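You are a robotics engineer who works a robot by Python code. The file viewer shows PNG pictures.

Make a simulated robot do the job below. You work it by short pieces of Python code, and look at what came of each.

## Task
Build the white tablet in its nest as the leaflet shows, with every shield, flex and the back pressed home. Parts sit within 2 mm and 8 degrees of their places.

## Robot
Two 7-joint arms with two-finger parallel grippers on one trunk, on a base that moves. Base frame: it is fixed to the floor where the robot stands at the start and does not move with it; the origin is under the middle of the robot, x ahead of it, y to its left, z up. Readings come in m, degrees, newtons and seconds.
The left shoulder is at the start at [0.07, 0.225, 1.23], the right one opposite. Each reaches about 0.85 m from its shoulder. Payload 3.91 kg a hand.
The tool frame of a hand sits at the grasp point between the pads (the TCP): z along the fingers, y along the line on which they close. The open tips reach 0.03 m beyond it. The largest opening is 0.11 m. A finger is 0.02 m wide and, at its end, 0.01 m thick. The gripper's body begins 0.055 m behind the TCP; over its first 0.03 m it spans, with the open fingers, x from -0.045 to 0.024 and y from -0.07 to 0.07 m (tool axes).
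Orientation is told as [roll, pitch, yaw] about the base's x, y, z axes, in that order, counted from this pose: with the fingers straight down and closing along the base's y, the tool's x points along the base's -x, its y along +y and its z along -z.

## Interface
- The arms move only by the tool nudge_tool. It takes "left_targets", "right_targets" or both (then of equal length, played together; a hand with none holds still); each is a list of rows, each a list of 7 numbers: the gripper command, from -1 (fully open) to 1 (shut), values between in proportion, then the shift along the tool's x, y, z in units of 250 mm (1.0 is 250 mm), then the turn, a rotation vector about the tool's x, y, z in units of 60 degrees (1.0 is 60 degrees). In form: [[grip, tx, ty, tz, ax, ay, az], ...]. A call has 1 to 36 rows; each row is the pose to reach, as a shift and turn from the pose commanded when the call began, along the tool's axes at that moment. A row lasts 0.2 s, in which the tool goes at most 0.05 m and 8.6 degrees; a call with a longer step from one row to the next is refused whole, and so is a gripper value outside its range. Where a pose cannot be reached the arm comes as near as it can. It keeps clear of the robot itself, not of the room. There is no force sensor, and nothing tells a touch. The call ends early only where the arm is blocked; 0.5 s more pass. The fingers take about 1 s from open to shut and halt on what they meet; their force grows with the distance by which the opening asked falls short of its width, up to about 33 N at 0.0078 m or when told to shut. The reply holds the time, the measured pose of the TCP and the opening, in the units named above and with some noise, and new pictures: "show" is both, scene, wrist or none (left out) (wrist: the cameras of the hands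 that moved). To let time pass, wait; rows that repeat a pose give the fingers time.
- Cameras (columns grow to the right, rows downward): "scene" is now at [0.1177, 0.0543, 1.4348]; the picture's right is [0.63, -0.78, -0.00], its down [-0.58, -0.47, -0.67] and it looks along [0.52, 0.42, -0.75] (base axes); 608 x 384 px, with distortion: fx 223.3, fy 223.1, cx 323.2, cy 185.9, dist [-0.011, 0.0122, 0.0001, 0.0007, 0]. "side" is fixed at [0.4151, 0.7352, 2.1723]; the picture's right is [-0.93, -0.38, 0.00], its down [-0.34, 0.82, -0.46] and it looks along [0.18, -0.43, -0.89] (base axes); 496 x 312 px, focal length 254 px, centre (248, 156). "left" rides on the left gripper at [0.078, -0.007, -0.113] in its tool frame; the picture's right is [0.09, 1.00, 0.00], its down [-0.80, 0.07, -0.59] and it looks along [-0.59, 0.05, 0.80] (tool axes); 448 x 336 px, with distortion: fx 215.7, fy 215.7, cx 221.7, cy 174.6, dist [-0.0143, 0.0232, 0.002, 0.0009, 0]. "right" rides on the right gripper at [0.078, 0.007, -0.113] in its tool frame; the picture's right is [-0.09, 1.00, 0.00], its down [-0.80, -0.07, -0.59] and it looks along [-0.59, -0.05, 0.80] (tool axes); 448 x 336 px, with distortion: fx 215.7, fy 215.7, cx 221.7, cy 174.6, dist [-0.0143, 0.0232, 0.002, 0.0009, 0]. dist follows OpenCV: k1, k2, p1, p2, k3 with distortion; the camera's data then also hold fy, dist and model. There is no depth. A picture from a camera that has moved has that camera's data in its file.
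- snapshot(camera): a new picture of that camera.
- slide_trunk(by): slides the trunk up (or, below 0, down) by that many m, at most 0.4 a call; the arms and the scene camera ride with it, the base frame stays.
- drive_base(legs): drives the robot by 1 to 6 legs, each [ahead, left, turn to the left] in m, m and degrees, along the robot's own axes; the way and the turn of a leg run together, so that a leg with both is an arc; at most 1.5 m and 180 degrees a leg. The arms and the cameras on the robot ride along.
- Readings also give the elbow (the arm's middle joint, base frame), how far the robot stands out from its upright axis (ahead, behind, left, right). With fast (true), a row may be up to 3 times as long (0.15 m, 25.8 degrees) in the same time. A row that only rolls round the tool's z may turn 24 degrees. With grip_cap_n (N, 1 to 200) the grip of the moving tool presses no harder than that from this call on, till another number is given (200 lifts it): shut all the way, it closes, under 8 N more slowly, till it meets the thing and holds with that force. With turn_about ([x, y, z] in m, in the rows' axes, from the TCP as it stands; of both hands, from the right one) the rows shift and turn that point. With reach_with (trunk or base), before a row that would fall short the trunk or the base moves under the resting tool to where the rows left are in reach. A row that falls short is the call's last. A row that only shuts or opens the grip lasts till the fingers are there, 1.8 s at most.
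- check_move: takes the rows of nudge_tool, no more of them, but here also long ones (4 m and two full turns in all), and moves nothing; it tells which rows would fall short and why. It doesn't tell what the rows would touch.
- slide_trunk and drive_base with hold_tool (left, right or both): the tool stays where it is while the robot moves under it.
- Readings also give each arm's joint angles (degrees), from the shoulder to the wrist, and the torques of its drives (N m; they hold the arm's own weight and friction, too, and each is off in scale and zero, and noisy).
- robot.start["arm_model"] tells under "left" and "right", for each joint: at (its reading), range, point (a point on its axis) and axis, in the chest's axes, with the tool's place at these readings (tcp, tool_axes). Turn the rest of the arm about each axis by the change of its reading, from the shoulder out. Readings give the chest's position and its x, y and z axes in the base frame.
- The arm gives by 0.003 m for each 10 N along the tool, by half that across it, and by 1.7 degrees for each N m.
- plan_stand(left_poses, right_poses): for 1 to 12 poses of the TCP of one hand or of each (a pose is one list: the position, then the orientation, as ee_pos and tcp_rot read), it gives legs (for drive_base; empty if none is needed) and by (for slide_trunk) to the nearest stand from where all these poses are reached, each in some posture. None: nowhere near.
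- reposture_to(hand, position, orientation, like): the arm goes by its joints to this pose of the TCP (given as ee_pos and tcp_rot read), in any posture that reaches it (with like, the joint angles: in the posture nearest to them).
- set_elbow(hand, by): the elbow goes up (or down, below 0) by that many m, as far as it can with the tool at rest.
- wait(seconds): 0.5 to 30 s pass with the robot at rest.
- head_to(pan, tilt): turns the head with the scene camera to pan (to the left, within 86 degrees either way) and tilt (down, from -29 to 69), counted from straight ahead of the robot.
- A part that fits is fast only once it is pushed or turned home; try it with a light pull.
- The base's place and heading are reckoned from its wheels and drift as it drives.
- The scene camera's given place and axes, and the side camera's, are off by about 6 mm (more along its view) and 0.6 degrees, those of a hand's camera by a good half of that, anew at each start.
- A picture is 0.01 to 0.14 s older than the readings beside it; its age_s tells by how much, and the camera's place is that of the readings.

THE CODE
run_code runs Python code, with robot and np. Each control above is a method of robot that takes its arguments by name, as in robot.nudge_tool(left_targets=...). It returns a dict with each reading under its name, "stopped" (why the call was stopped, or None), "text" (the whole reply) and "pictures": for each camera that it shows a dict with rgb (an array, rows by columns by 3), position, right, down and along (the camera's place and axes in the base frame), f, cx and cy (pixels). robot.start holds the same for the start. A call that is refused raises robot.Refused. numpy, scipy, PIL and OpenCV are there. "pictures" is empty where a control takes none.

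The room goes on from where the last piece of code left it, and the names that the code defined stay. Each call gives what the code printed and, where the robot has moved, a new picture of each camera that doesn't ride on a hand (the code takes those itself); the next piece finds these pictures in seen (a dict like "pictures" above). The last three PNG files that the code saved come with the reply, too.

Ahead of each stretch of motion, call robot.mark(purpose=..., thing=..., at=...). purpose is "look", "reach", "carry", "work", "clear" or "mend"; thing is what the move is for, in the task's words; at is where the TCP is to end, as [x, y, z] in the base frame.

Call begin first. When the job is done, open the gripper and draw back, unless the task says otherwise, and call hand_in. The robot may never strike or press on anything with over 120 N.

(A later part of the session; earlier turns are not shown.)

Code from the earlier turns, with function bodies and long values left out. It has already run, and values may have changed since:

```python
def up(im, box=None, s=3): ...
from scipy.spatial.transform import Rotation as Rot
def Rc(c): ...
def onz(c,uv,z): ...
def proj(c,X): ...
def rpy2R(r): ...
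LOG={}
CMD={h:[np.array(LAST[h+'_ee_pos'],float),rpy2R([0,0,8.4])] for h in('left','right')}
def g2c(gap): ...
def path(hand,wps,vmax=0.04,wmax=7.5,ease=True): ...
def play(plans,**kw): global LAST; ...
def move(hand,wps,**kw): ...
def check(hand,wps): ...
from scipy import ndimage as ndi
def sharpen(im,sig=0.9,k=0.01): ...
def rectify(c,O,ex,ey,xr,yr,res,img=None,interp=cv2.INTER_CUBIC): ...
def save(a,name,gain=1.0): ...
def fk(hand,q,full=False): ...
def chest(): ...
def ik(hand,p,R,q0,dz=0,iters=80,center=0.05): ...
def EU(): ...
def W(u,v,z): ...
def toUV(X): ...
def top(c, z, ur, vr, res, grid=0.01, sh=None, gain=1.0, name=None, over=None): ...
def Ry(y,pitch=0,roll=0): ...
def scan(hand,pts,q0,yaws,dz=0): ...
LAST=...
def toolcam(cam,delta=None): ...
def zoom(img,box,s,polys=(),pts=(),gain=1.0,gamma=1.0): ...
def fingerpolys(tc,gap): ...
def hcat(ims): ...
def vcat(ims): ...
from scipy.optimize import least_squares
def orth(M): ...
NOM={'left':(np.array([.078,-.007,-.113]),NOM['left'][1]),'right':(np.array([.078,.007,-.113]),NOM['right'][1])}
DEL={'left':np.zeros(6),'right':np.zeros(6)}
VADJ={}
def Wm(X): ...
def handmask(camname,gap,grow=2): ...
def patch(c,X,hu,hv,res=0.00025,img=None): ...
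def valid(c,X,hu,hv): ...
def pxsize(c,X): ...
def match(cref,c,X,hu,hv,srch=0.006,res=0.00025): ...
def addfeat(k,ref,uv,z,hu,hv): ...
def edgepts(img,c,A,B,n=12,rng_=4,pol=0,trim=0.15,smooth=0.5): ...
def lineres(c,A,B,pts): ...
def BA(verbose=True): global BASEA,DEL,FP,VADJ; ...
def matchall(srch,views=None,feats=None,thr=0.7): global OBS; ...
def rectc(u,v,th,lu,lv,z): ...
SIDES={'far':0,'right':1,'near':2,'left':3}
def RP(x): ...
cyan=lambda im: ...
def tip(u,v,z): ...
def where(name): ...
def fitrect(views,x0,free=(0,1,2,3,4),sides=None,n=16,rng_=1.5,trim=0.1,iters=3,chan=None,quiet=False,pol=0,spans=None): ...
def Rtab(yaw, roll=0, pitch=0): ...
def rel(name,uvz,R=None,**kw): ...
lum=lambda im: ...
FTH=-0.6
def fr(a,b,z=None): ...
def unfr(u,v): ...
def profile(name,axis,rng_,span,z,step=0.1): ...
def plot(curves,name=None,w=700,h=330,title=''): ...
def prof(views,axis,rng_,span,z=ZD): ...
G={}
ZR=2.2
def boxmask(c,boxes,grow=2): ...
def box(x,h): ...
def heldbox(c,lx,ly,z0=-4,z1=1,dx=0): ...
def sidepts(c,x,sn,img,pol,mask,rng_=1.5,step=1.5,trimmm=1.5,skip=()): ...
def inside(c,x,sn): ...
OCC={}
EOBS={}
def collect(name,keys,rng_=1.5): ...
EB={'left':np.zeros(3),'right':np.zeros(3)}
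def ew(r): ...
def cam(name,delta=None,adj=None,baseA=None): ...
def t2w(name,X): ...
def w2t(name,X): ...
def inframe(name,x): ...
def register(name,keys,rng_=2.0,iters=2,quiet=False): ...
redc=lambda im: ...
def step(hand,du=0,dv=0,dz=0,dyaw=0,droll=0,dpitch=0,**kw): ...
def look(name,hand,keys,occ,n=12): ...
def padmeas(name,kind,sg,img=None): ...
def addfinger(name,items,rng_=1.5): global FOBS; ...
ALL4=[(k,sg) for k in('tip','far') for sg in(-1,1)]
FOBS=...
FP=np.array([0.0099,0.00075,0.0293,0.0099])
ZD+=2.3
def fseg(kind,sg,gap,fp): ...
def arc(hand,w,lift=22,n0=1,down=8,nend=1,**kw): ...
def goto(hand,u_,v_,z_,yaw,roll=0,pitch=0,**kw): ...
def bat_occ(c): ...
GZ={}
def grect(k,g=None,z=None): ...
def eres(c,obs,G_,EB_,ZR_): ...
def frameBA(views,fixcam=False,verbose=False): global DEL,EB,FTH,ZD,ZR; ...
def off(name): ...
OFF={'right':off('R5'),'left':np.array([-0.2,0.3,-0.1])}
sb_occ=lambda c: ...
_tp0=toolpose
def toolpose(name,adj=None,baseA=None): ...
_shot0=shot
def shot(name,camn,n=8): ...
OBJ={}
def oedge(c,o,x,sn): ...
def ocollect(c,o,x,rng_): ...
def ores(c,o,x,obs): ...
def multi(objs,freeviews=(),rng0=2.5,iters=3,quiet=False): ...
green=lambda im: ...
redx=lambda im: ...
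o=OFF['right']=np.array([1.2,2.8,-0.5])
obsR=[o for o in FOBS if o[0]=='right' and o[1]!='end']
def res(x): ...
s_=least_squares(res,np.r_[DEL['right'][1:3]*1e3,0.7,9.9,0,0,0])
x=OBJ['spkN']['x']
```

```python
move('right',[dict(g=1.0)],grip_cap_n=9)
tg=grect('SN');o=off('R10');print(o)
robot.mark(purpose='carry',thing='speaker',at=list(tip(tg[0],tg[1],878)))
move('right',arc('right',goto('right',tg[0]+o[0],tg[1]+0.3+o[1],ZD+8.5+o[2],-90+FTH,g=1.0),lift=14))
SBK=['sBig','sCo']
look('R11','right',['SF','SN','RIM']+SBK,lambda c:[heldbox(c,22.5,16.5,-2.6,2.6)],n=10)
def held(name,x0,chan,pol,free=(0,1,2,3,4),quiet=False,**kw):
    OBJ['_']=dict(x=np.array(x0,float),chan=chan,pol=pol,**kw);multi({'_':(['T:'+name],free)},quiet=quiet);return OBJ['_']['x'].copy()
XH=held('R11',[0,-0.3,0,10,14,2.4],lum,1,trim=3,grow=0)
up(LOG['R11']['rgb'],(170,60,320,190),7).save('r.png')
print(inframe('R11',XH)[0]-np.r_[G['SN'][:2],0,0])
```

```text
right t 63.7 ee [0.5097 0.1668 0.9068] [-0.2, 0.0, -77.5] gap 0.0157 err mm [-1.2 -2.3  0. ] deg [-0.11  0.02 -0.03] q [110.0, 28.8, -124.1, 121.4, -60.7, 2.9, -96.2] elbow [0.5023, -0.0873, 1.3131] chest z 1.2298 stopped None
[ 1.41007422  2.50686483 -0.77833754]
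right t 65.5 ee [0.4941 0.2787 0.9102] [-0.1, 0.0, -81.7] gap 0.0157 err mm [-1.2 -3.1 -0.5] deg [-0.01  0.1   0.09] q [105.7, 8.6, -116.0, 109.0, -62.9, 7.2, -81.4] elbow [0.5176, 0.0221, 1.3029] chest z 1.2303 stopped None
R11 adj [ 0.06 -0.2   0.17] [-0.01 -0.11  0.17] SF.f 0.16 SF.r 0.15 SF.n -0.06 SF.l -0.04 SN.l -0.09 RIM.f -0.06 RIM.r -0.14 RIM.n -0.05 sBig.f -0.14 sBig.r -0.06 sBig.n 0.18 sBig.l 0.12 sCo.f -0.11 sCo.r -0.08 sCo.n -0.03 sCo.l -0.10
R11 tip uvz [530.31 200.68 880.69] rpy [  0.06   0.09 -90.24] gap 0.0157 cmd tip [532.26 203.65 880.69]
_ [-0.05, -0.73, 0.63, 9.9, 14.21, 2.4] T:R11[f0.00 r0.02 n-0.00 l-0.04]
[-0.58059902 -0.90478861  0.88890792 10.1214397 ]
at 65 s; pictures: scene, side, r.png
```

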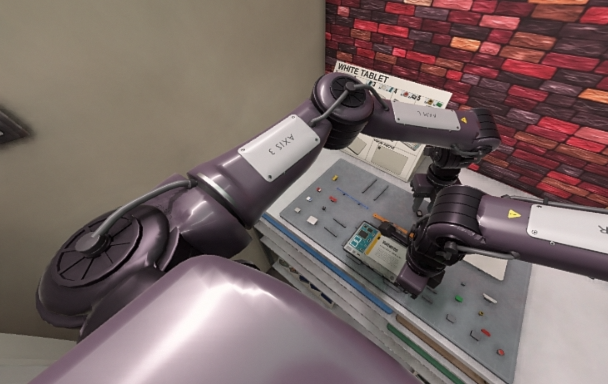

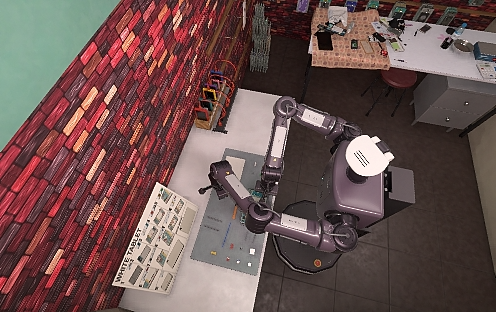

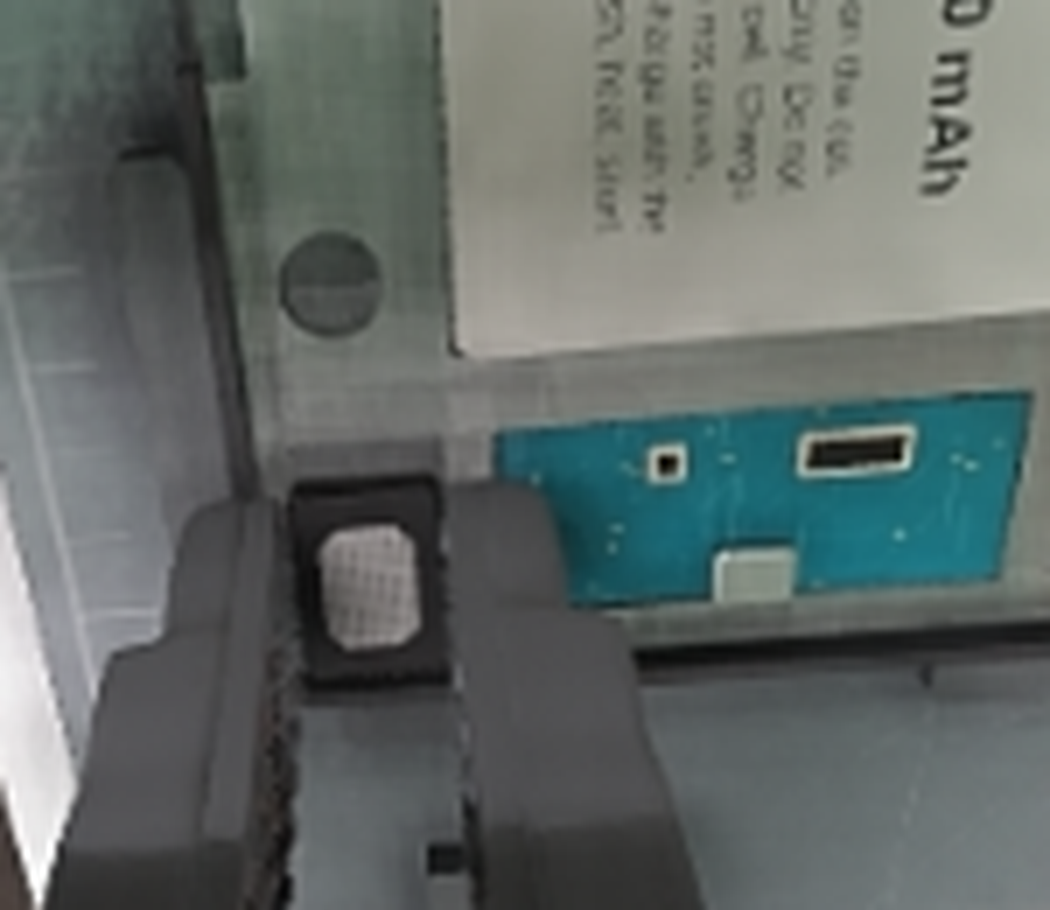

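```python
XH=np.array([-0.05,-0.55,0.4,10,14,2.75])
def align(hand,name,XH,tgt,tipz,yaw=0,n=1,hold=2,gain=1.0):
    e=inframe(name,XH)[0];c=cam(name);tz=toUV(c['T']+c['R']@[0,0,.03])[2]*1e3-ZD
    dy=(yaw-e[2]+180)%360-180
    print('offset',(e[:2]-tgt[:2]).round(2),'yaw %.2f'%-dy,'tip %.2f'%tz)
    return step(hand,gain*(tgt[0]-e[0]),gain*(tgt[1]-e[1]),tipz-tz,dy*gain,n=n,hold=hold)
move('right',[align('right','R11',XH,G['SN'],5.0)])
look('R12','right',['SF','SN','RIM']+SBK,OCC['R11'],n=10)
w=align('right','R12',XH,G['SN'],4.8,hold=0,gain=.9)
print(LOG['R11']['last']['right_joint torques'],LAST['right_joint torques'])
```

```text
offset [-0.59 -0.72] yaw 0.66 tip 7.72
right t 66.1 ee [0.4956 0.2791 0.9083] [-0.2, 0.1, -82.5] gap 0.0157 err mm [-0.2 -3.5  0.3] deg [ 0.07  0.21 -0.05] q [105.3, 8.5, -116.1, 108.5, -62.9, 7.1, -80.9] elbow [0.5173, 0.0253, 1.3003] chest z 1.2303 stopped None
R12 adj [ 0.19 -0.26  0.39] [-0.   -0.11  0.08] SF.f 0.15 SF.r 0.04 SF.n -0.05 SF.l -0.13 RIM.f -0.10 RIM.r -0.17 RIM.n -0.02 sBig.f -0.07 sBig.r 0.01 sBig.n 0.01 sBig.l 0.06 sCo.f -0.14 sCo.r 0.12 sCo.n -0.00 sCo.l 0.07
R12 tip uvz [532.05 201.55 878.89] rpy [ -0.03   0.07 -91.21] gap 0.0157 cmd tip [532.84 204.37 877.97]
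offset [1.14 0.17] yaw -0.32 tip 5.92
[13.19, 1.71, 5.57, -0.5, 0.14, -0.06, 0.04] [12.93, 1.94, 5.74, -0.31, 0.02, -0.02, 0.05]
at 66 s; pictures: scene, side
```

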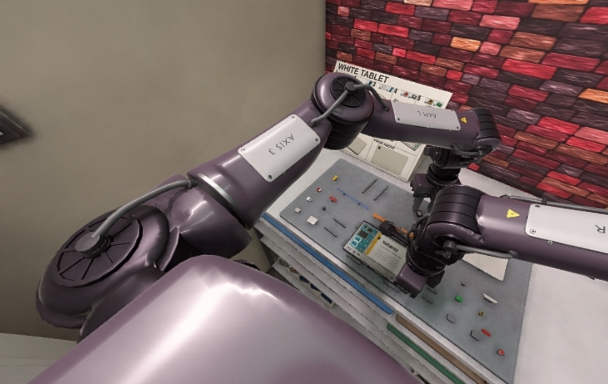

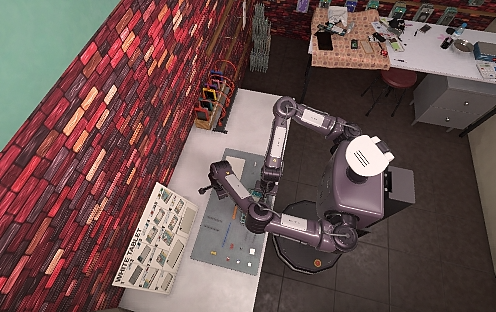

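```python
move('right',[align('right','R12',XH,G['SN'],5.2,hold=1,gain=.7)])
look('R13','right',['SF','SN','RIM']+SBK,OCC['R11'],n=8)
w=align('right','R13',XH,G['SN'],4.8,hold=0,gain=.7)
print(LAST['right_joint torques'])
```

```text
offset [1.14 0.17] yaw -0.32 tip 5.92
right t 66.8 ee [0.4946 0.2794 0.9085] [-0.2, 0.1, -82.5] gap 0.0157 err mm [-0.4 -3.   1.3] deg [ 0.07  0.21 -0.27] q [105.2, 8.5, -116.2, 108.7, -62.8, 6.8, -80.8] elbow [0.5173, 0.0253, 1.3003] chest z 1.2303 stopped None
R13 adj [-0.46 -0.51  0.02] [ 0.02 -0.07  0.1 ] SF.f 0.16 SF.r 0.03 SF.n -0.08 SF.l -0.10 RIM.f -0.07 RIM.r -0.15 RIM.n -0.00 sBig.f -0.22 sBig.r 0.03 sBig.n 0.12 sBig.l 0.05 sCo.f -0.05 sCo.r 0.14 sCo.n -0.06 sCo.l 0.04
R13 tip uvz [530.5  201.26 877.69] rpy [ -0.02   0.07 -91.16] gap 0.0157 cmd tip [532.04 204.25 877.25]
offset [-0.41 -0.14] yaw -0.27 tip 4.72
[12.95, 0.77, 5.54, -0.91, 0.05, 0.07, 0.1]
at 67 s; pictures: scene, side
```

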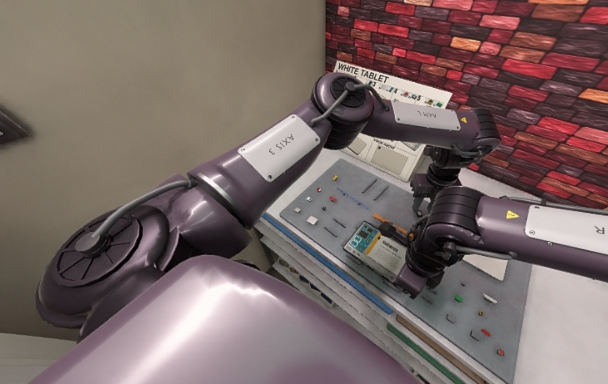

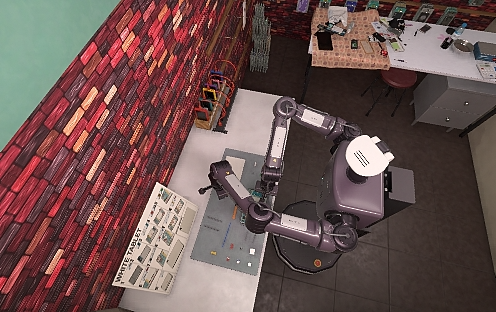

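```python
def release(hand,gap,du=0,dv=0,dyaw=0,dz=0,lift=12,thing=''):
    robot.mark(purpose='clear',thing=thing,at=list(CMD[hand][0]+[0,0,lift/1e3]))
    w=step(hand,du,dv,dz,dyaw,g=g2c(gap),gnow=True,hold=3)
    move(hand,[w,step(hand,du,dv,dz+lift,dyaw,n=2)])
release('right',0.022,0.2,0.1,0.1,thing='speaker')
look('R14','right',['SF','RIM']+SBK,lambda c:[box(grect('SN',z=ZD+2.5),3)],n=10)
up(LOG['R14']['rgb'],(170,60,320,190),7).save('r.png')
OBJ['gN']=dict(x=np.r_[fr(*G['SN'][:2]),FTH,10,14.06,ZD+2.5],chan=lum,pol=1,trim=3,grow=1)
multi({'gN':(['R14'],(0,1,2,3,4))});print(unfr(*OBJ['gN']['x'][:2])-G['SN'][:2])
```

```text
right t 68.4 ee [0.4938 0.2798 0.9198] [-0.3, 0.0, -82.1] gap 0.0227 err mm [-1.4 -2.7  0.6] deg [-0.04  0.3   0.03] q [106.4, 8.9, -115.1, 109.2, -63.7, 8.2, -80.9] elbow [0.5173, 0.0201, 1.3082] chest z 1.2303 stopped None
R14 adj [ 0.88 -0.22 -0.09] [ 0.02 -0.04  0.13] SF.f 0.18 SF.r -0.09 SF.n -0.07 SF.l 0.03 RIM.f -0.07 RIM.r -0.14 RIM.n 0.01 sBig.f -0.21 sBig.r 0.26 sBig.n 0.15 sBig.l -0.05 sCo.f -0.03 sCo.r -0.10 sCo.n -0.22 sCo.l -0.07
R14 tip uvz [530.87 202.32 889.57] rpy [ -0.18   0.06 -90.71] gap 0.0227 cmd tip [532.24 204.35 889.25]
gN [531.03, 200.72, -0.59, 9.99, 14.19, 875.47] R14[f0.00 r-0.00 n0.00 l-0.02]
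[ 0.18882437 -0.11371784]
at 68 s; pictures: scene, side, r.png
```

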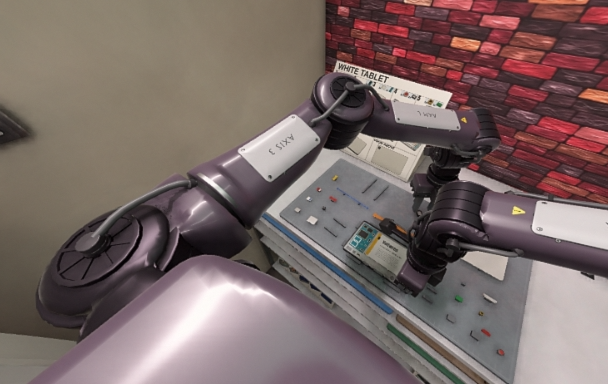

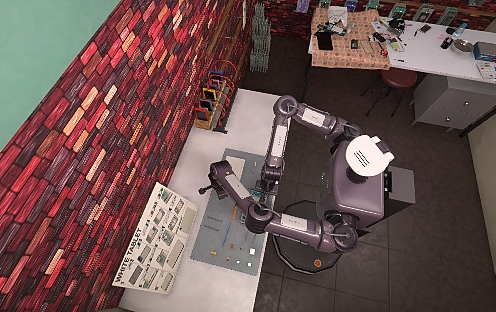

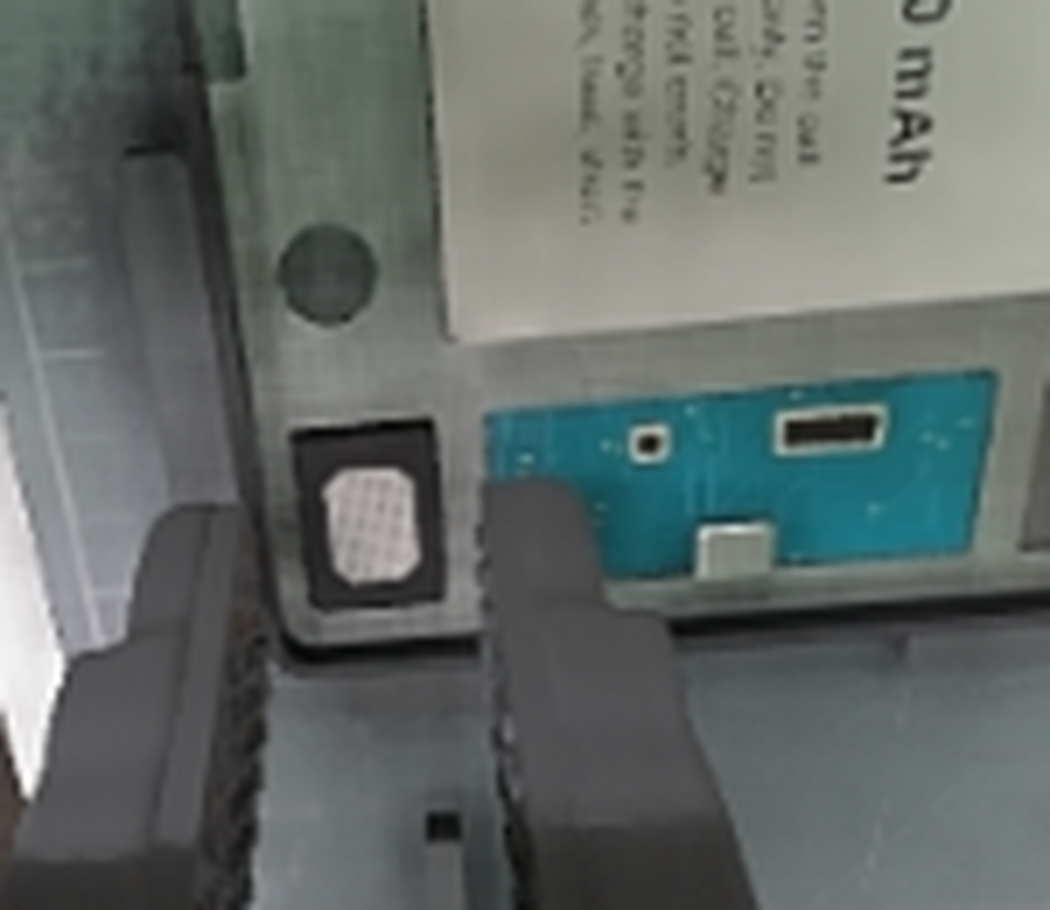

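```python
G['gN']=np.r_[unfr(*OBJ['gN']['x'][:2]),10,14.15];GZ['gN']=2.5
POL={'gN':1}
def collect(name,keys,rng_=1.5):
    c=cam(name);mask=handmask(c['cam'],c['gap'],2)|boxmask(c,OCC[name](c) if name in OCC else []);g=lum(c['rgbf']);out=[]
    for k in keys:
        for sn in SIDES:
            t=inside(c,grect(k),sn)
            if k=='RIM':
                x=grect(k,z=ZD+(ZR if t<0 else 0));pts=sidepts(c,x,sn,g,1,mask,rng_,trimmm=7,skip=[(56,130)] if sn=='near' else [])
            else: pts=sidepts(c,grect(k),sn,g,POL.get(k,-1),mask,rng_,trimmm=3 if k[0]=='g' else 1.5)
            if len(pts)>=2: out.append((k,sn,pts,t))
    EOBS[name]=out
shot('L20','left',10);where('L20')
OBJ['spkF']=dict(x=np.array([758.5,250.2,-54.5,10,14.1,871.3]),chan=lum,pol=1,trim=3)
multi({'spkF':(['R1','L19','L20'],range(6))},['L19','L20'])
multi({'spkF':(['L20'],(0,1,2,3,4))})
x=OBJ['spkF']['x'];o=off('R14');print(o)
addfinger('L20',[('tip',-1),('tip',1),('end',1),('end',-1)],2)
for o_ in FOBS:
    if o_[5] in('L20',): print(o_[5],o_[1],o_[2],round(float(np.median(lineres(toolcam('left',DEL['left']),*fseg(o_[1],o_[2],o_[3],FP),o_[4]))),2),end=' | ')
print()
check('right',[step('right',0,-8,10,n=1),goto('right',533,0,903,-180),goto('right',533,-5,889,-180)])
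```

```text
L20 tip uvz [759.08 249.91 889.3 ] rpy [  -0.14   -0.34 -144.67] gap 0.0333 cmd tip [757.7 250.  888. ]
spkF [756.42, 251.14, -54.59, 10.18, 14.16, 872.92] R1[f0.00 r0.06 n-0.04 l0.01] L19[f0.01 r-0.02 n0.03 l0.00] L20[f-0.00 r-0.03 n0.00 l-0.02]
L19 [ 0.24  0.52 -0.22] [ 0.01 -0.01  0.  ]
L20 [-0.27  0.57 -0.07] [ 0.01  0.01 -0.  ]
spkF [756.42, 251.13, -54.17, 10.18, 14.19, 872.92] L20[f-0.01 r-0.01 n-0.01 l-0.00]
[ 1.37439567  2.03066438 -0.32758312]
L20 tip -1 -0.23 | L20 end -1 -0.33 | 
14 every row is in reach
at 68 s; pictures: scene, side
```

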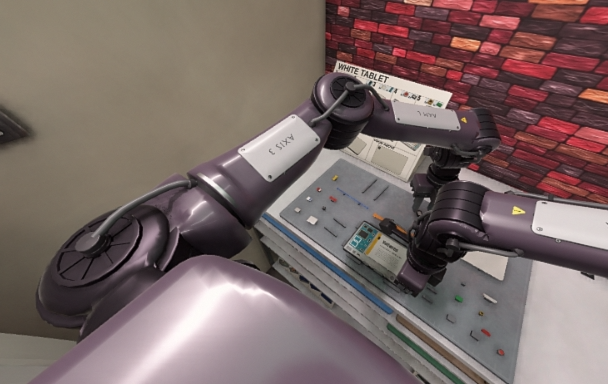

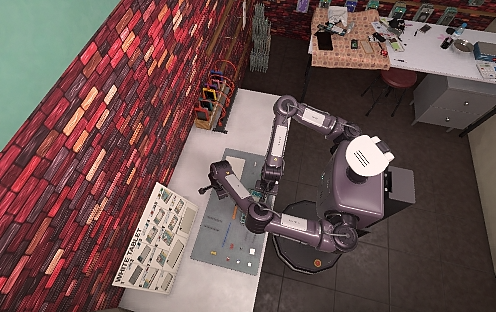

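```python
from scipy.signal import find_peaks
def ticks(name,vr,z=866.5,u0=501,u1=505):
    c=cam(name);vs=np.arange(*vr,.05);us=np.linspace(u0,u1,9)
    q=proj(c,Wm(np.array([[u-(v-276)*np.sin(np.radians(FTH)),v,z] for v in vs for u in us])/1e3))
    g=ndi.map_coordinates(lum(c['rgbf']),[q[:,1],q[:,0]],order=3).reshape(len(vs),-1).mean(1);g=ndi.gaussian_filter1d(g,8)-ndi.gaussian_filter1d(g,40)
    pk,_=find_peaks(g,height=max(1.5,g.max()*.25),distance=150);v=vs[pk];n=np.round((v-v[0])/10);A=np.polyfit(n,v,1);cz=c['position'][2]*1e3
    print(name,v.round(1),'pitch %.3f'%A[0],'rms %.2f'%np.std(v-np.polyval(A,n)),'z %.2f'%(cz-(cz-z)*10/A[0]))
ticks('R9',(95,165));ticks('R3',(-20,88));ticks('R2',(40,205));ticks('R1',(230,360));ticks('L1',(300,490));ticks('L2',(440,495))
```

```text
R9 [101.3 111.5 121.3 141.8 151.7 161.6] pitch 10.057 rms 0.14 z 867.46
R3 [-8.4 21.5 31.9 41.7 62.1 72.  81.9] pitch 10.054 rms 0.14 z 867.56
R2 [ 41.2  71.6  91.7 101.2 111.2 121.4 141.5 151.7 161.8 181.8 191.7 201.8] pitch 10.033 rms 0.16 z 867.20
R1 [261.3 270.9 291.2 301.4 311.3 321.  341.6 351.7] pitch 10.056 rms 0.18 z 867.74
L1 [340.2 381.  390.9 421.  430.8 451.5 461.3 470.9] pitch 10.064 rms 0.24 z 868.00
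L2 [443.3 461.  470.7 491.2] pitch 9.583 rms 0.71 z 859.46
at 68 s; pictures: none, as the robot has not moved
```

```python
OBJ['spkF']['x'][5]=872.6;multi({'spkF':(['L20'],(0,1,2))});x=OBJ['spkF']['x'];o=np.array([1.3,2.4,-0.5])
robot.mark(purpose='reach',thing='speaker',at=list(tip(x[0],x[1],870.3)))
pl=path('left',[rel('L20',[x[0],x[1],870.4],Rtab(-90+x[2]),g=g2c(0.024),v=0.005)])
pr=path('right',[step('right',0,-8,10,n=1),goto('right',532+o[0],-3+o[1],902+o[2],-180,g=g2c(0.018),gnow=True),goto('right',532+o[0],-7.3+o[1],889+o[2],-180,hold=1)])
play({'left':pl,'right':pr})
shot('L21','left',10);where('L21');shot('R15','right',10);where('R15')
print(w2t('L21',OBJ['spkF']['x'][[0,1,5]]))
hcat([up(LOG['L21']['rgb'],(170,100,280,190),6),up(LOG['R15']['rgb'],(130,20,330,190),4)]).save('r.png')
multi({'spkF':(['L21'],(0,1,2,3,4))});print(w2t('L21',OBJ['spkF']['x'][[0,1,5]]))
```

```text
spkF [756.29, 251.03, -54.16, 10.18, 14.19, 872.6] L20[f-0.02 r-0.03 n-0.02 l-0.02]
left t 73.2 ee [0.7083 0.3619 0.8993] [-0.1, 0.2, -135.5] gap 0.0242 err mm [-0.   0.1  0.1] deg [ 0.09  0.28 -0.21] q [94.0, 3.9, -115.5, 54.0, -71.3, 17.5, -1.6] elbow [0.4636, 0.4977, 1.2438] chest z 1.2321 stopped None
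right t 73.2 ee [0.5281 0.072  0.9186] [0.0, 0.0, -171.2] gap 0.0192 err mm [ 0.2 -3.8  0.1] deg [0.  0.  0.1] q [107.1, 51.7, -120.0, 125.2, -70.6, -0.9, -19.9] elbow [0.4514, -0.1876, 1.2803] chest z 1.2321 stopped None
L21 tip uvz [755.26 250.75 869.19] rpy [  -0.06    0.17 -144.16] gap 0.0242 cmd tip [755.1  250.51 869.17]
R15 tip uvz [533.04  -8.38 888.6 ] rpy [   0.06    0.08 -179.9 ] gap 0.0192 cmd tip [533.3  -4.9 888.5]
[ 1.00657708 -0.37498633  3.40306614]
spkF [756.76, 251.38, -54.14, 9.97, 14.01, 872.6] L21[f0.00 r0.02 n0.03 l0.00]
[ 1.5879014  -0.36399205  3.40131544]
at 73 s; pictures: scene, side, r.png
```

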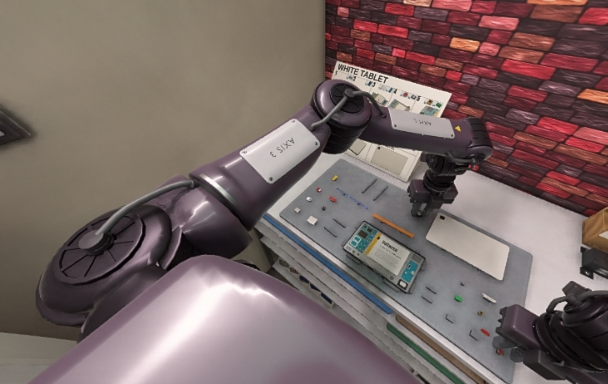

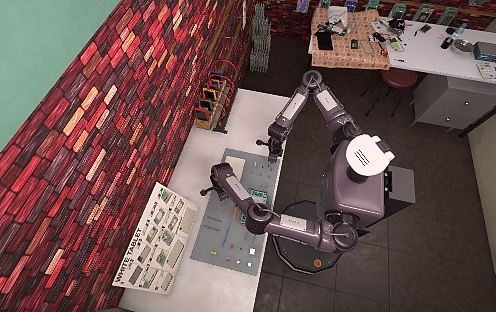

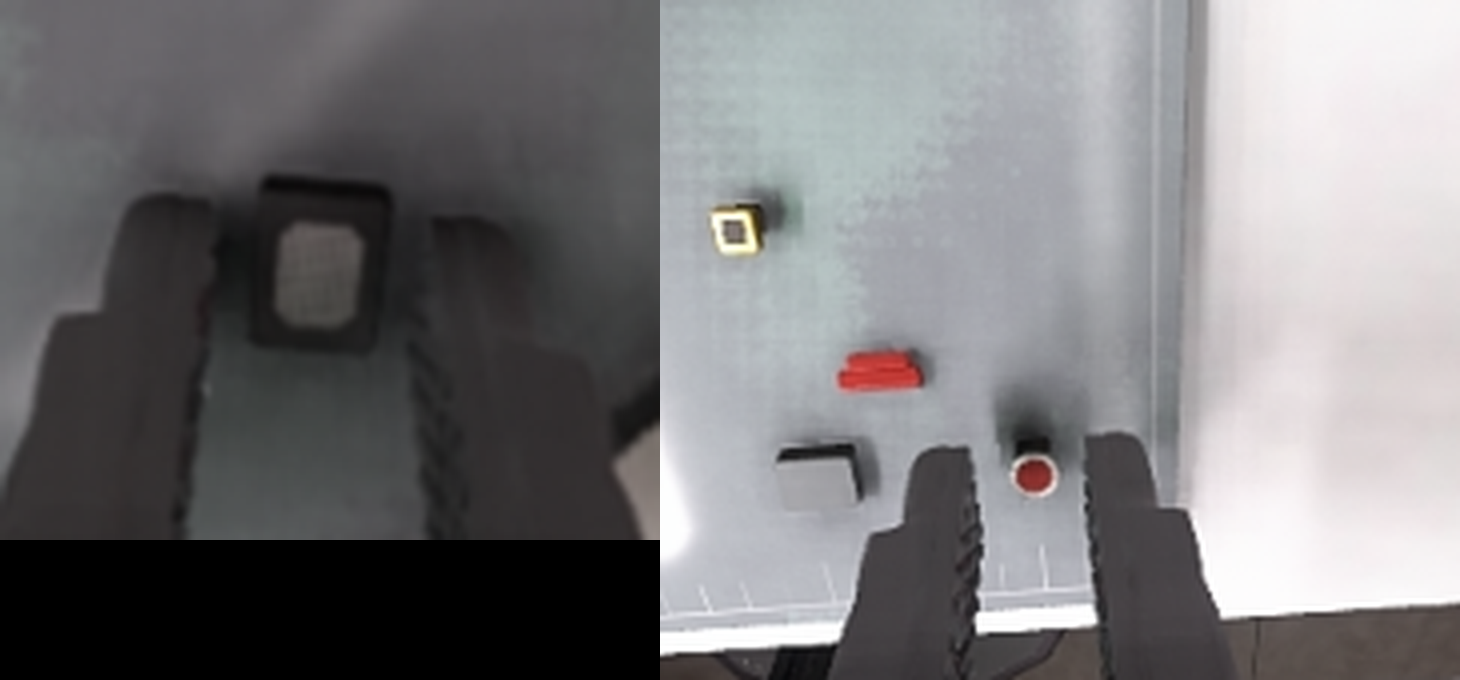

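```python
move('left',[step('left',0.8,0.6,1.0,n=1,hold=1),dict(g=1.0)],grip_cap_n=9)
shot('L22','left',8);where('L22')
y=held('L22',[0.8,0,0,14,10,2.5],lum,1,trim=3,grow=0,free=(0,1,2,3,4))
tg=grect('SF')
robot.mark(purpose='carry',thing='speaker',at=list(tip(tg[0],tg[1],878)))
move('left',arc('left',goto('left',tg[0]-0.2,tg[1]-y[0]+0.3,ZD+8.5,-90+FTH,g=1.0),lift=24))
look('L23','left',['SF','RIM','gN']+SBK,lambda c:[heldbox(c,22.5,16.5,-2.6,2.6)],n=10)
XH=held('L23',[0,y[0],0,10,14,2.5],lum,1,trim=3,grow=0)
up(LOG['L23']['rgb'],(110,60,290,190),6).save('l.png')
w=align('left','L23',XH,G['SF'],5)
```

```text
left t 75.5 ee [0.7085 0.3626 0.9007] [0.2, 0.2, -135.4] gap 0.0155 err mm [-0.5  0.1  0.5] deg [-0.13  0.07 -0.11] q [94.1, 4.4, -115.3, 54.5, -71.1, 17.4, -1.6] elbow [0.4596, 0.4989, 1.2436] chest z 1.2321 stopped None
L22 tip uvz [755.46 251.16 871.41] rpy [   0.18    0.08 -144.12] gap 0.0155 cmd tip [755.9  251.11 870.17]
_ [0.86, 0.0, -0.78, 13.97, 9.84, 2.5] T:L22[f-0.01 r-0.03 n-0.00 l-0.02]
left t 79.9 ee [0.5767 0.2895 0.9115] [0.1, 0.0, -81.7] gap 0.0155 err mm [-0.7 -0.7  0. ] deg [ 0.01 -0.1   0.09] q [98.2, 11.0, -110.6, 91.7, -70.7, 7.2, 80.4] elbow [0.4493, 0.5317, 1.2675] chest z 1.2325 stopped None
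L23 adj [ 0.25 -0.39  0.28] [0.04 0.14 0.13] SF.l -0.05 RIM.f -0.11 RIM.r -0.14 RIM.n 0.02 gN.f -0.26 gN.r -0.03 gN.n 0.03 gN.l -0.05 sBig.f 0.25 sBig.r 0.31 sBig.n -0.05 sBig.l 0.22 sCo.f 0.25 sCo.r 0.02 sCo.n -0.28 sCo.l -0.04
L23 tip uvz [614.7  199.52 881.41] rpy [  0.     0.08 -90.36] gap 0.0155 cmd tip [614.65 199.54 881.47]
_ [0.02, 0.89, -0.51, 10.09, 14.13, 2.5] T:L23[f0.00 r-0.00 n0.01 l-0.02]
offset [-0.12  0.3 ] yaw -0.38 tip 8.44
at 80 s; pictures: scene, side, l.png
```

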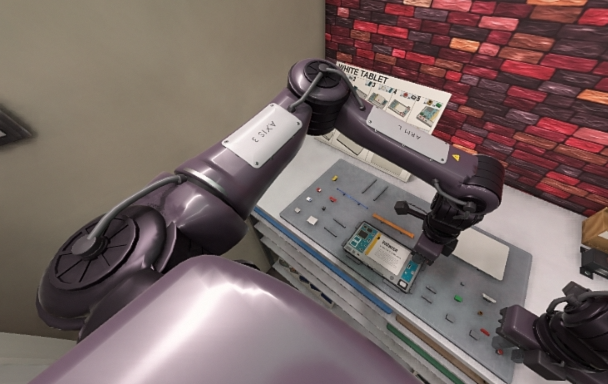

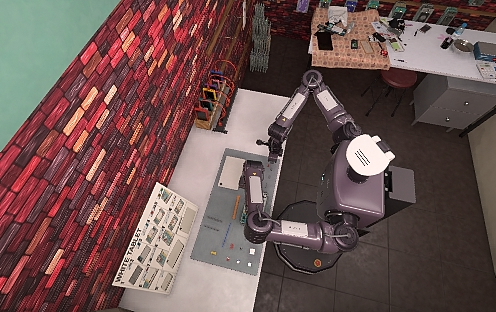

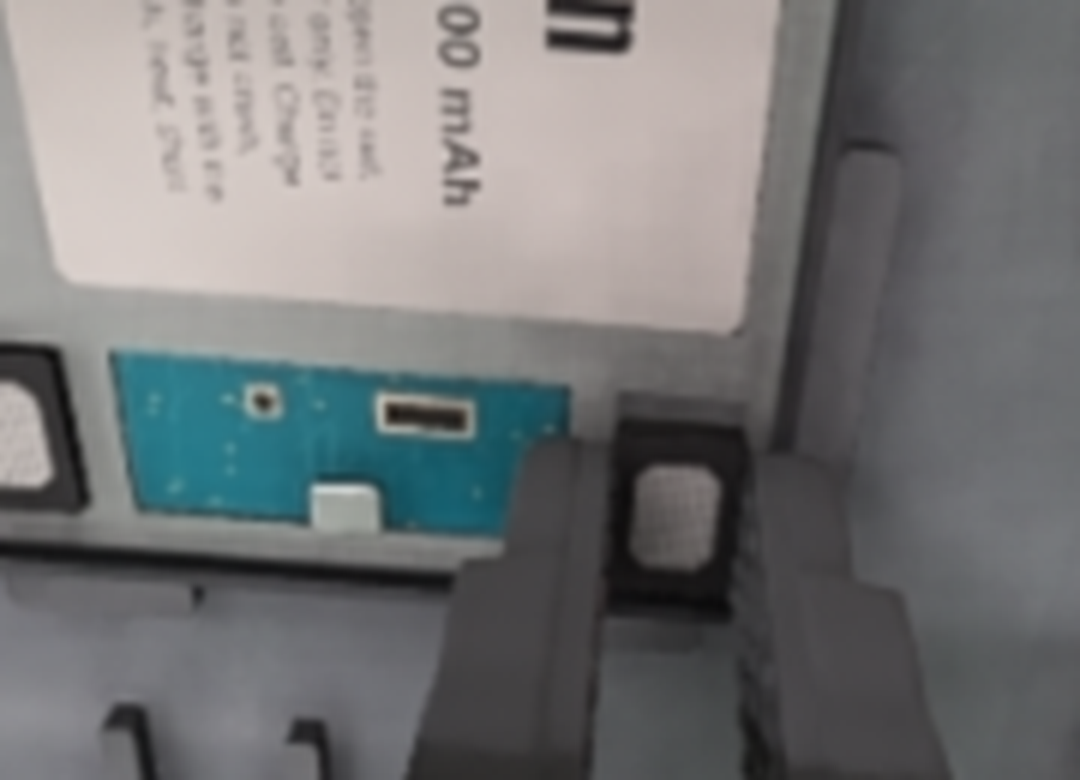

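```python
XH=np.array([0.02,0.7,-0.3,10,14.1,2.15])
move('left',[align('left','L23',XH,G['SF'],5.0,hold=1)])
look('L24','left',['SF','RIM','gN']+SBK,OCC['L23'],n=8)
w=align('left','L24',XH,G['SF'],4.8)
print(LOG['L23']['last']['left_joint torques'],LAST['left_joint torques'])
```

```text
offset [-0.12  0.12] yaw -0.17 tip 8.44
left t 80.4 ee [0.5773 0.2899 0.9087] [0.1, 0.1, -81.7] gap 0.0155 err mm [-0.2 -0.2  0.7] deg [ 0.11 -0.08 -0.08] q [97.9, 10.9, -110.8, 91.3, -70.5, 7.0, 80.2] elbow [0.4504, 0.5357, 1.266] chest z 1.2325 stopped None
L24 adj [0.49 1.06 0.36] [0.03 0.1  0.23] SF.l 1.59 RIM.f -0.02 RIM.r -0.13 RIM.n -0.02 gN.f -0.24 gN.r -0.06 gN.n -0.04 gN.l -0.06 sBig.f 0.33 sBig.r 0.38 sBig.n 0.02 sBig.l 0.04 sCo.f 0.02 sCo.r 0.08 sCo.n -0.07 sCo.l -0.08
L24 tip uvz [615.29 199.61 878.72] rpy [ -0.04   0.12 -90.22] gap 0.0155 cmd tip [614.77 199.42 878.03]
offset [0.46 0.21] yaw -0.03 tip 5.75
[16.28, 0.17, 8.37, -1.04, -0.02, -0.1, -0.12] [16.25, 0.13, 8.27, -1.41, 0.06, -0.12, -0.12]
at 80 s; pictures: scene, side
```

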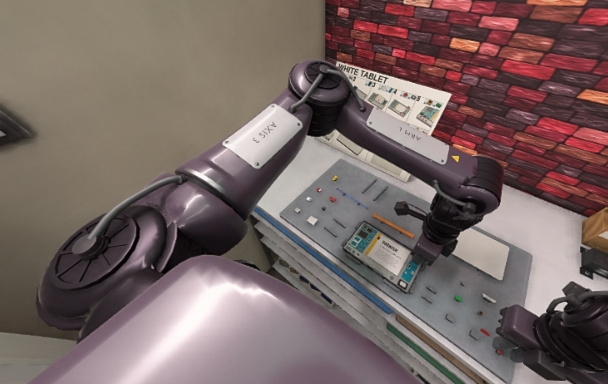

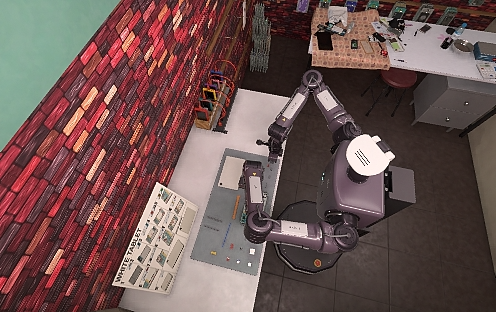

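```python
def release(hand,gap,du=0,dv=0,dyaw=0,dz=0,lift=12,thing='',pre=1):
    robot.mark(purpose='clear',thing=thing,at=list(CMD[hand][0]+[0,0,lift/1e3]))
    w=step(hand,du,dv,dz,dyaw)
    move(hand,([dict(w,n=pre)] if pre else [])+[dict(w,g=g2c(gap),gnow=True,hold=3),step(hand,du,dv,dz+lift,dyaw,n=2)])
release('left',0.022,-0.35,-0.15,0,-0.6,thing='speaker')
look('L25','left',['RIM','gN']+SBK,lambda c:[box(grect('SF',z=ZD+2.5),3)],n=10)
up(LOG['L25']['rgb'],(110,60,290,190),6).save('l.png')
OBJ['gF']=dict(x=np.r_[fr(*G['SF'][:2]),FTH,10,14.06,ZD+2.5],chan=lum,pol=1,trim=3,grow=1)
multi({'gF':(['L25'],(0,1,2,3,4))});print(unfr(*OBJ['gF']['x'][:2])-G['SF'][:2])
OBJ['motor']['x'][:]=[528,-7.3,0,6.8,6.8,878]
OBJ['stS']=dict(x=np.array([528.5,41,0,10,14,874.6]),chan=lum,pol=1,sides=['left'])
multi({'motor':(['R3','R15'],(0,1,3,4,5)),'sens':(['R2','R3','R15'],(0,1,3,4,5)),'spkN':(['R2','R3','R9','R10'],range(6))},['R3','R15','R9','R10'])
```

```text
left t 83.0 ee [0.5779 0.2902 0.919 ] [0.0, 0.1, -81.7] gap 0.0222 err mm [ 0.7  0.3 -0.4] deg [ 0.1   0.01 -0.08] q [98.9, 11.3, -109.9, 92.1, -71.6, 7.8, 80.6] elbow [0.4503, 0.5359, 1.2731] chest z 1.2325 stopped None
L25 adj [-0.32  0.09  0.75] [0.04 0.11 0.16] RIM.f -0.01 RIM.r -0.15 RIM.n -0.05 gN.f -0.26 gN.r 0.05 gN.n -0.03 gN.l -0.05 sBig.f 0.20 sBig.r 0.24 sBig.n 0.12 sBig.l 0.17 sCo.f 0.11 sCo.r 0.07 sCo.n -0.11 sCo.l -0.02
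L25 tip uvz [614.08 199.64 889.42] rpy [ -0.08   0.21 -90.3 ] gap 0.0222 cmd tip [614.42 199.27 889.43]
gF [614.58, 200.12, 0.06, 10.21, 14.21, 875.47] L25[f-0.00 r0.01 n0.00 l-0.02]
[-0.27342992  0.017002  ]
motor [528.02, -8.59, 0.0, 6.74, 6.89, 878.2] R3[f-0.02 r-0.02 n-0.04 l0.00] R15[f-0.03 r-0.03 n0.01 l-0.04]
sens [578.2, 38.0, 0.0, 3.73, 3.88, 878.55] R2[f0.13 r-0.02 n0.11 l0.03] R3[f-0.03 r-0.14 n-0.05 l-0.20] R15[f-0.03 r0.06 n-0.03 l0.08]
spkN [528.56, 86.31, 3.47, 10.1, 14.19, 878.76] R2[f-0.01 r0.01 n-0.12 l0.00] R3[f0.00 r0.08 n0.05 l0.08] R9[f0.04 r0.00 n0.01 l0.02] R10[f-0.01 r-0.08 n-0.03 l-0.10]
R3 [-0.31 -0.16  0.32] [0.02 0.02 0.04]
R15 [-1.41 -0.    0.54] [0.01 0.01 0.01]
R9 [-0.74 -0.14  0.07] [-0.    0.01 -0.  ]
R10 [-0.23 -0.41 -0.04] [0.   0.01 0.  ]
at 83 s; pictures: scene, side, l.png
```

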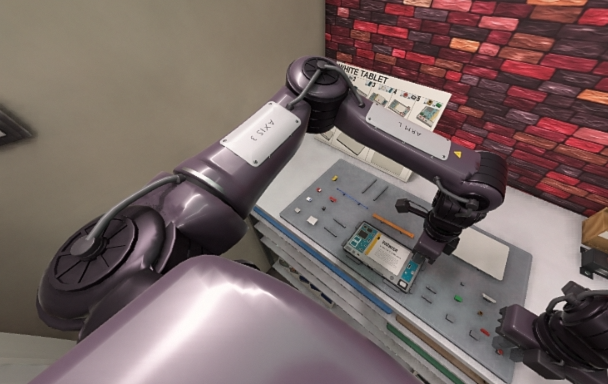

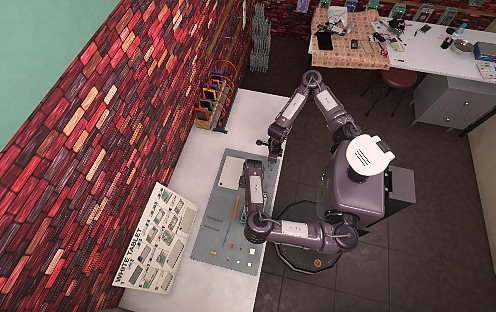

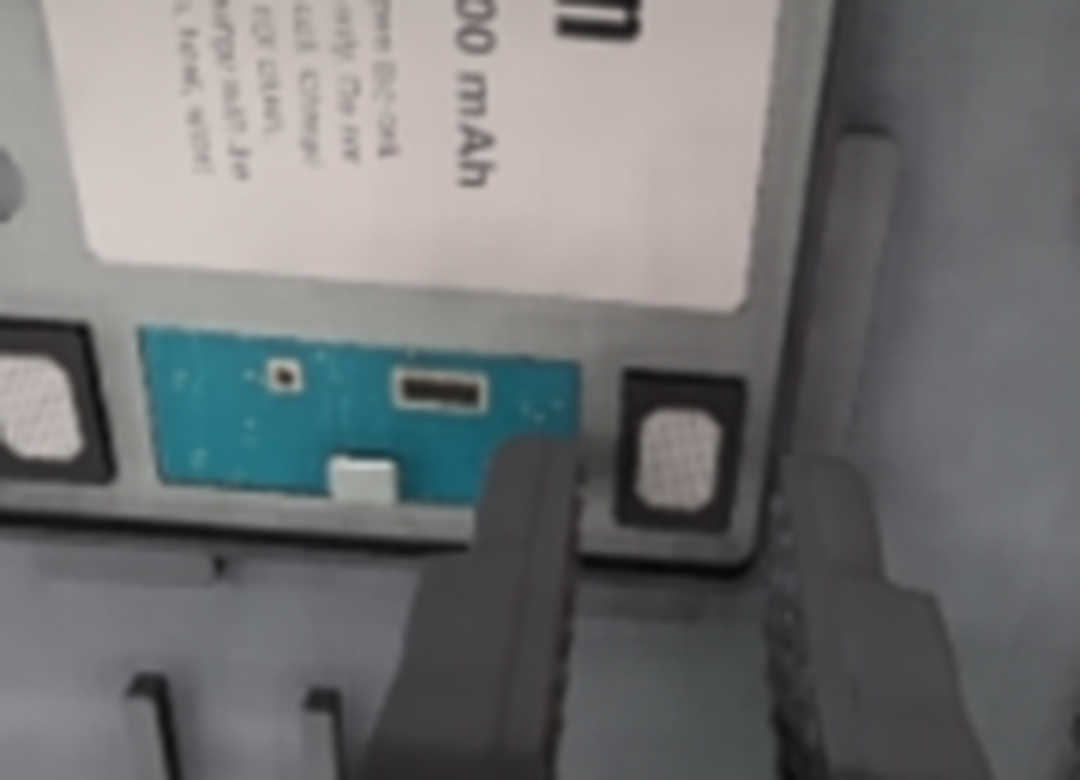

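```python
G['gF']=np.r_[unfr(*OBJ['gF']['x'][:2]),10.1,14.15];GZ['gF']=2.5;POL['gF']=1
x=OBJ['motor']['x']
robot.mark(purpose='reach',thing='round motor',at=list(tip(x[0]+4,x[1],876)))
pl=path('left',[step('left',0,6,14,n=1),goto('left',610,530,915,-90,g=g2c(0.05),gnow=True,hold=1)])
pr=path('right',[rel('R15',[x[0]+4,x[1],876.1],Rtab(-180),g=g2c(0.016),v=0.005)])
play({'left':pl,'right':pr},grip_cap_n=200)
shot('L26','left',12);where('L26');shot('R16','right',10);where('R16')
multi({'motor':(['R3','R15','R16'],(0,1,3,4,5)),'sens':(['R2','R3','R15','R16'],(0,1,3,4,5))},['R3','R15','R16']);where('R16')
print(w2t('R16',OBJ['motor']['x'][[0,1,5]]))
up(LOG['L26']['rgb'],(90,0,390,210),4).save('l.png')
```

```text
left t 86.0 ee [0.5239 0.6164 0.9455] [0.0, 0.1, -81.2] gap 0.0502 err mm [1.1 0.2 0.5] deg [0.1  0.02 0.1 ] q [116.7, 62.1, -128.1, 106.2, -73.0, 7.7, 41.6] elbow [0.2684, 0.7285, 1.2879] chest z 1.2305 stopped None
right t 86.0 ee [0.5272 0.0725 0.9065] [-0.1, -0.2, -171.2] gap 0.0164 err mm [-1.2 -2.9  1. ] deg [0.03 0.13 0.21] q [105.9, 51.1, -121.4, 123.7, -68.7, -1.9, -21.0] elbow [0.4517, -0.1822, 1.2763] chest z 1.2305 stopped None
L26 tip uvz [610.65 530.37 914.71] rpy [ -0.01   0.03 -89.95] gap 0.0502 cmd tip [610. 530. 915.]
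R16 tip uvz [532.58  -8.63 876.62] rpy [  -0.04   -0.19 -179.91] gap 0.0164 cmd tip [533.68  -5.32 875.46]
motor [528.02, -9.13, 0.0, 6.79, 6.95, 877.57] R3[f-0.02 r0.01 n-0.01 l0.01] R15[f0.00 r0.01 n0.01 l-0.03] R16[f-0.06 r-0.07 n-0.06 l-0.02]
sens [578.35, 37.61, 0.0, 3.74, 3.79, 878.06] R2[f0.21 r-0.05 n0.02 l0.01] R3[f-0.04 r-0.21 n-0.03 l-0.23] R15[f-0.04 r0.00 n-0.02 l0.03] R16[f-0.00 r0.14 n0.04 l0.04]
R3 [-0.16 -0.44  0.09] [-0.02  0.01  0.  ]
R15 [-1.09 -0.5   0.41] [0.   0.01 0.04]
R16 [-0.54  0.23 -0.26] [ 0.    0.01 -0.  ]
R16 tip uvz [532.07  -8.32 876.36] rpy [  -0.04   -0.19 -179.92] gap 0.0164 cmd tip [533.68  -5.32 875.46]
[-4.06089263 -0.80966704  1.19295949]
at 86 s; pictures: scene, side, l.png
```

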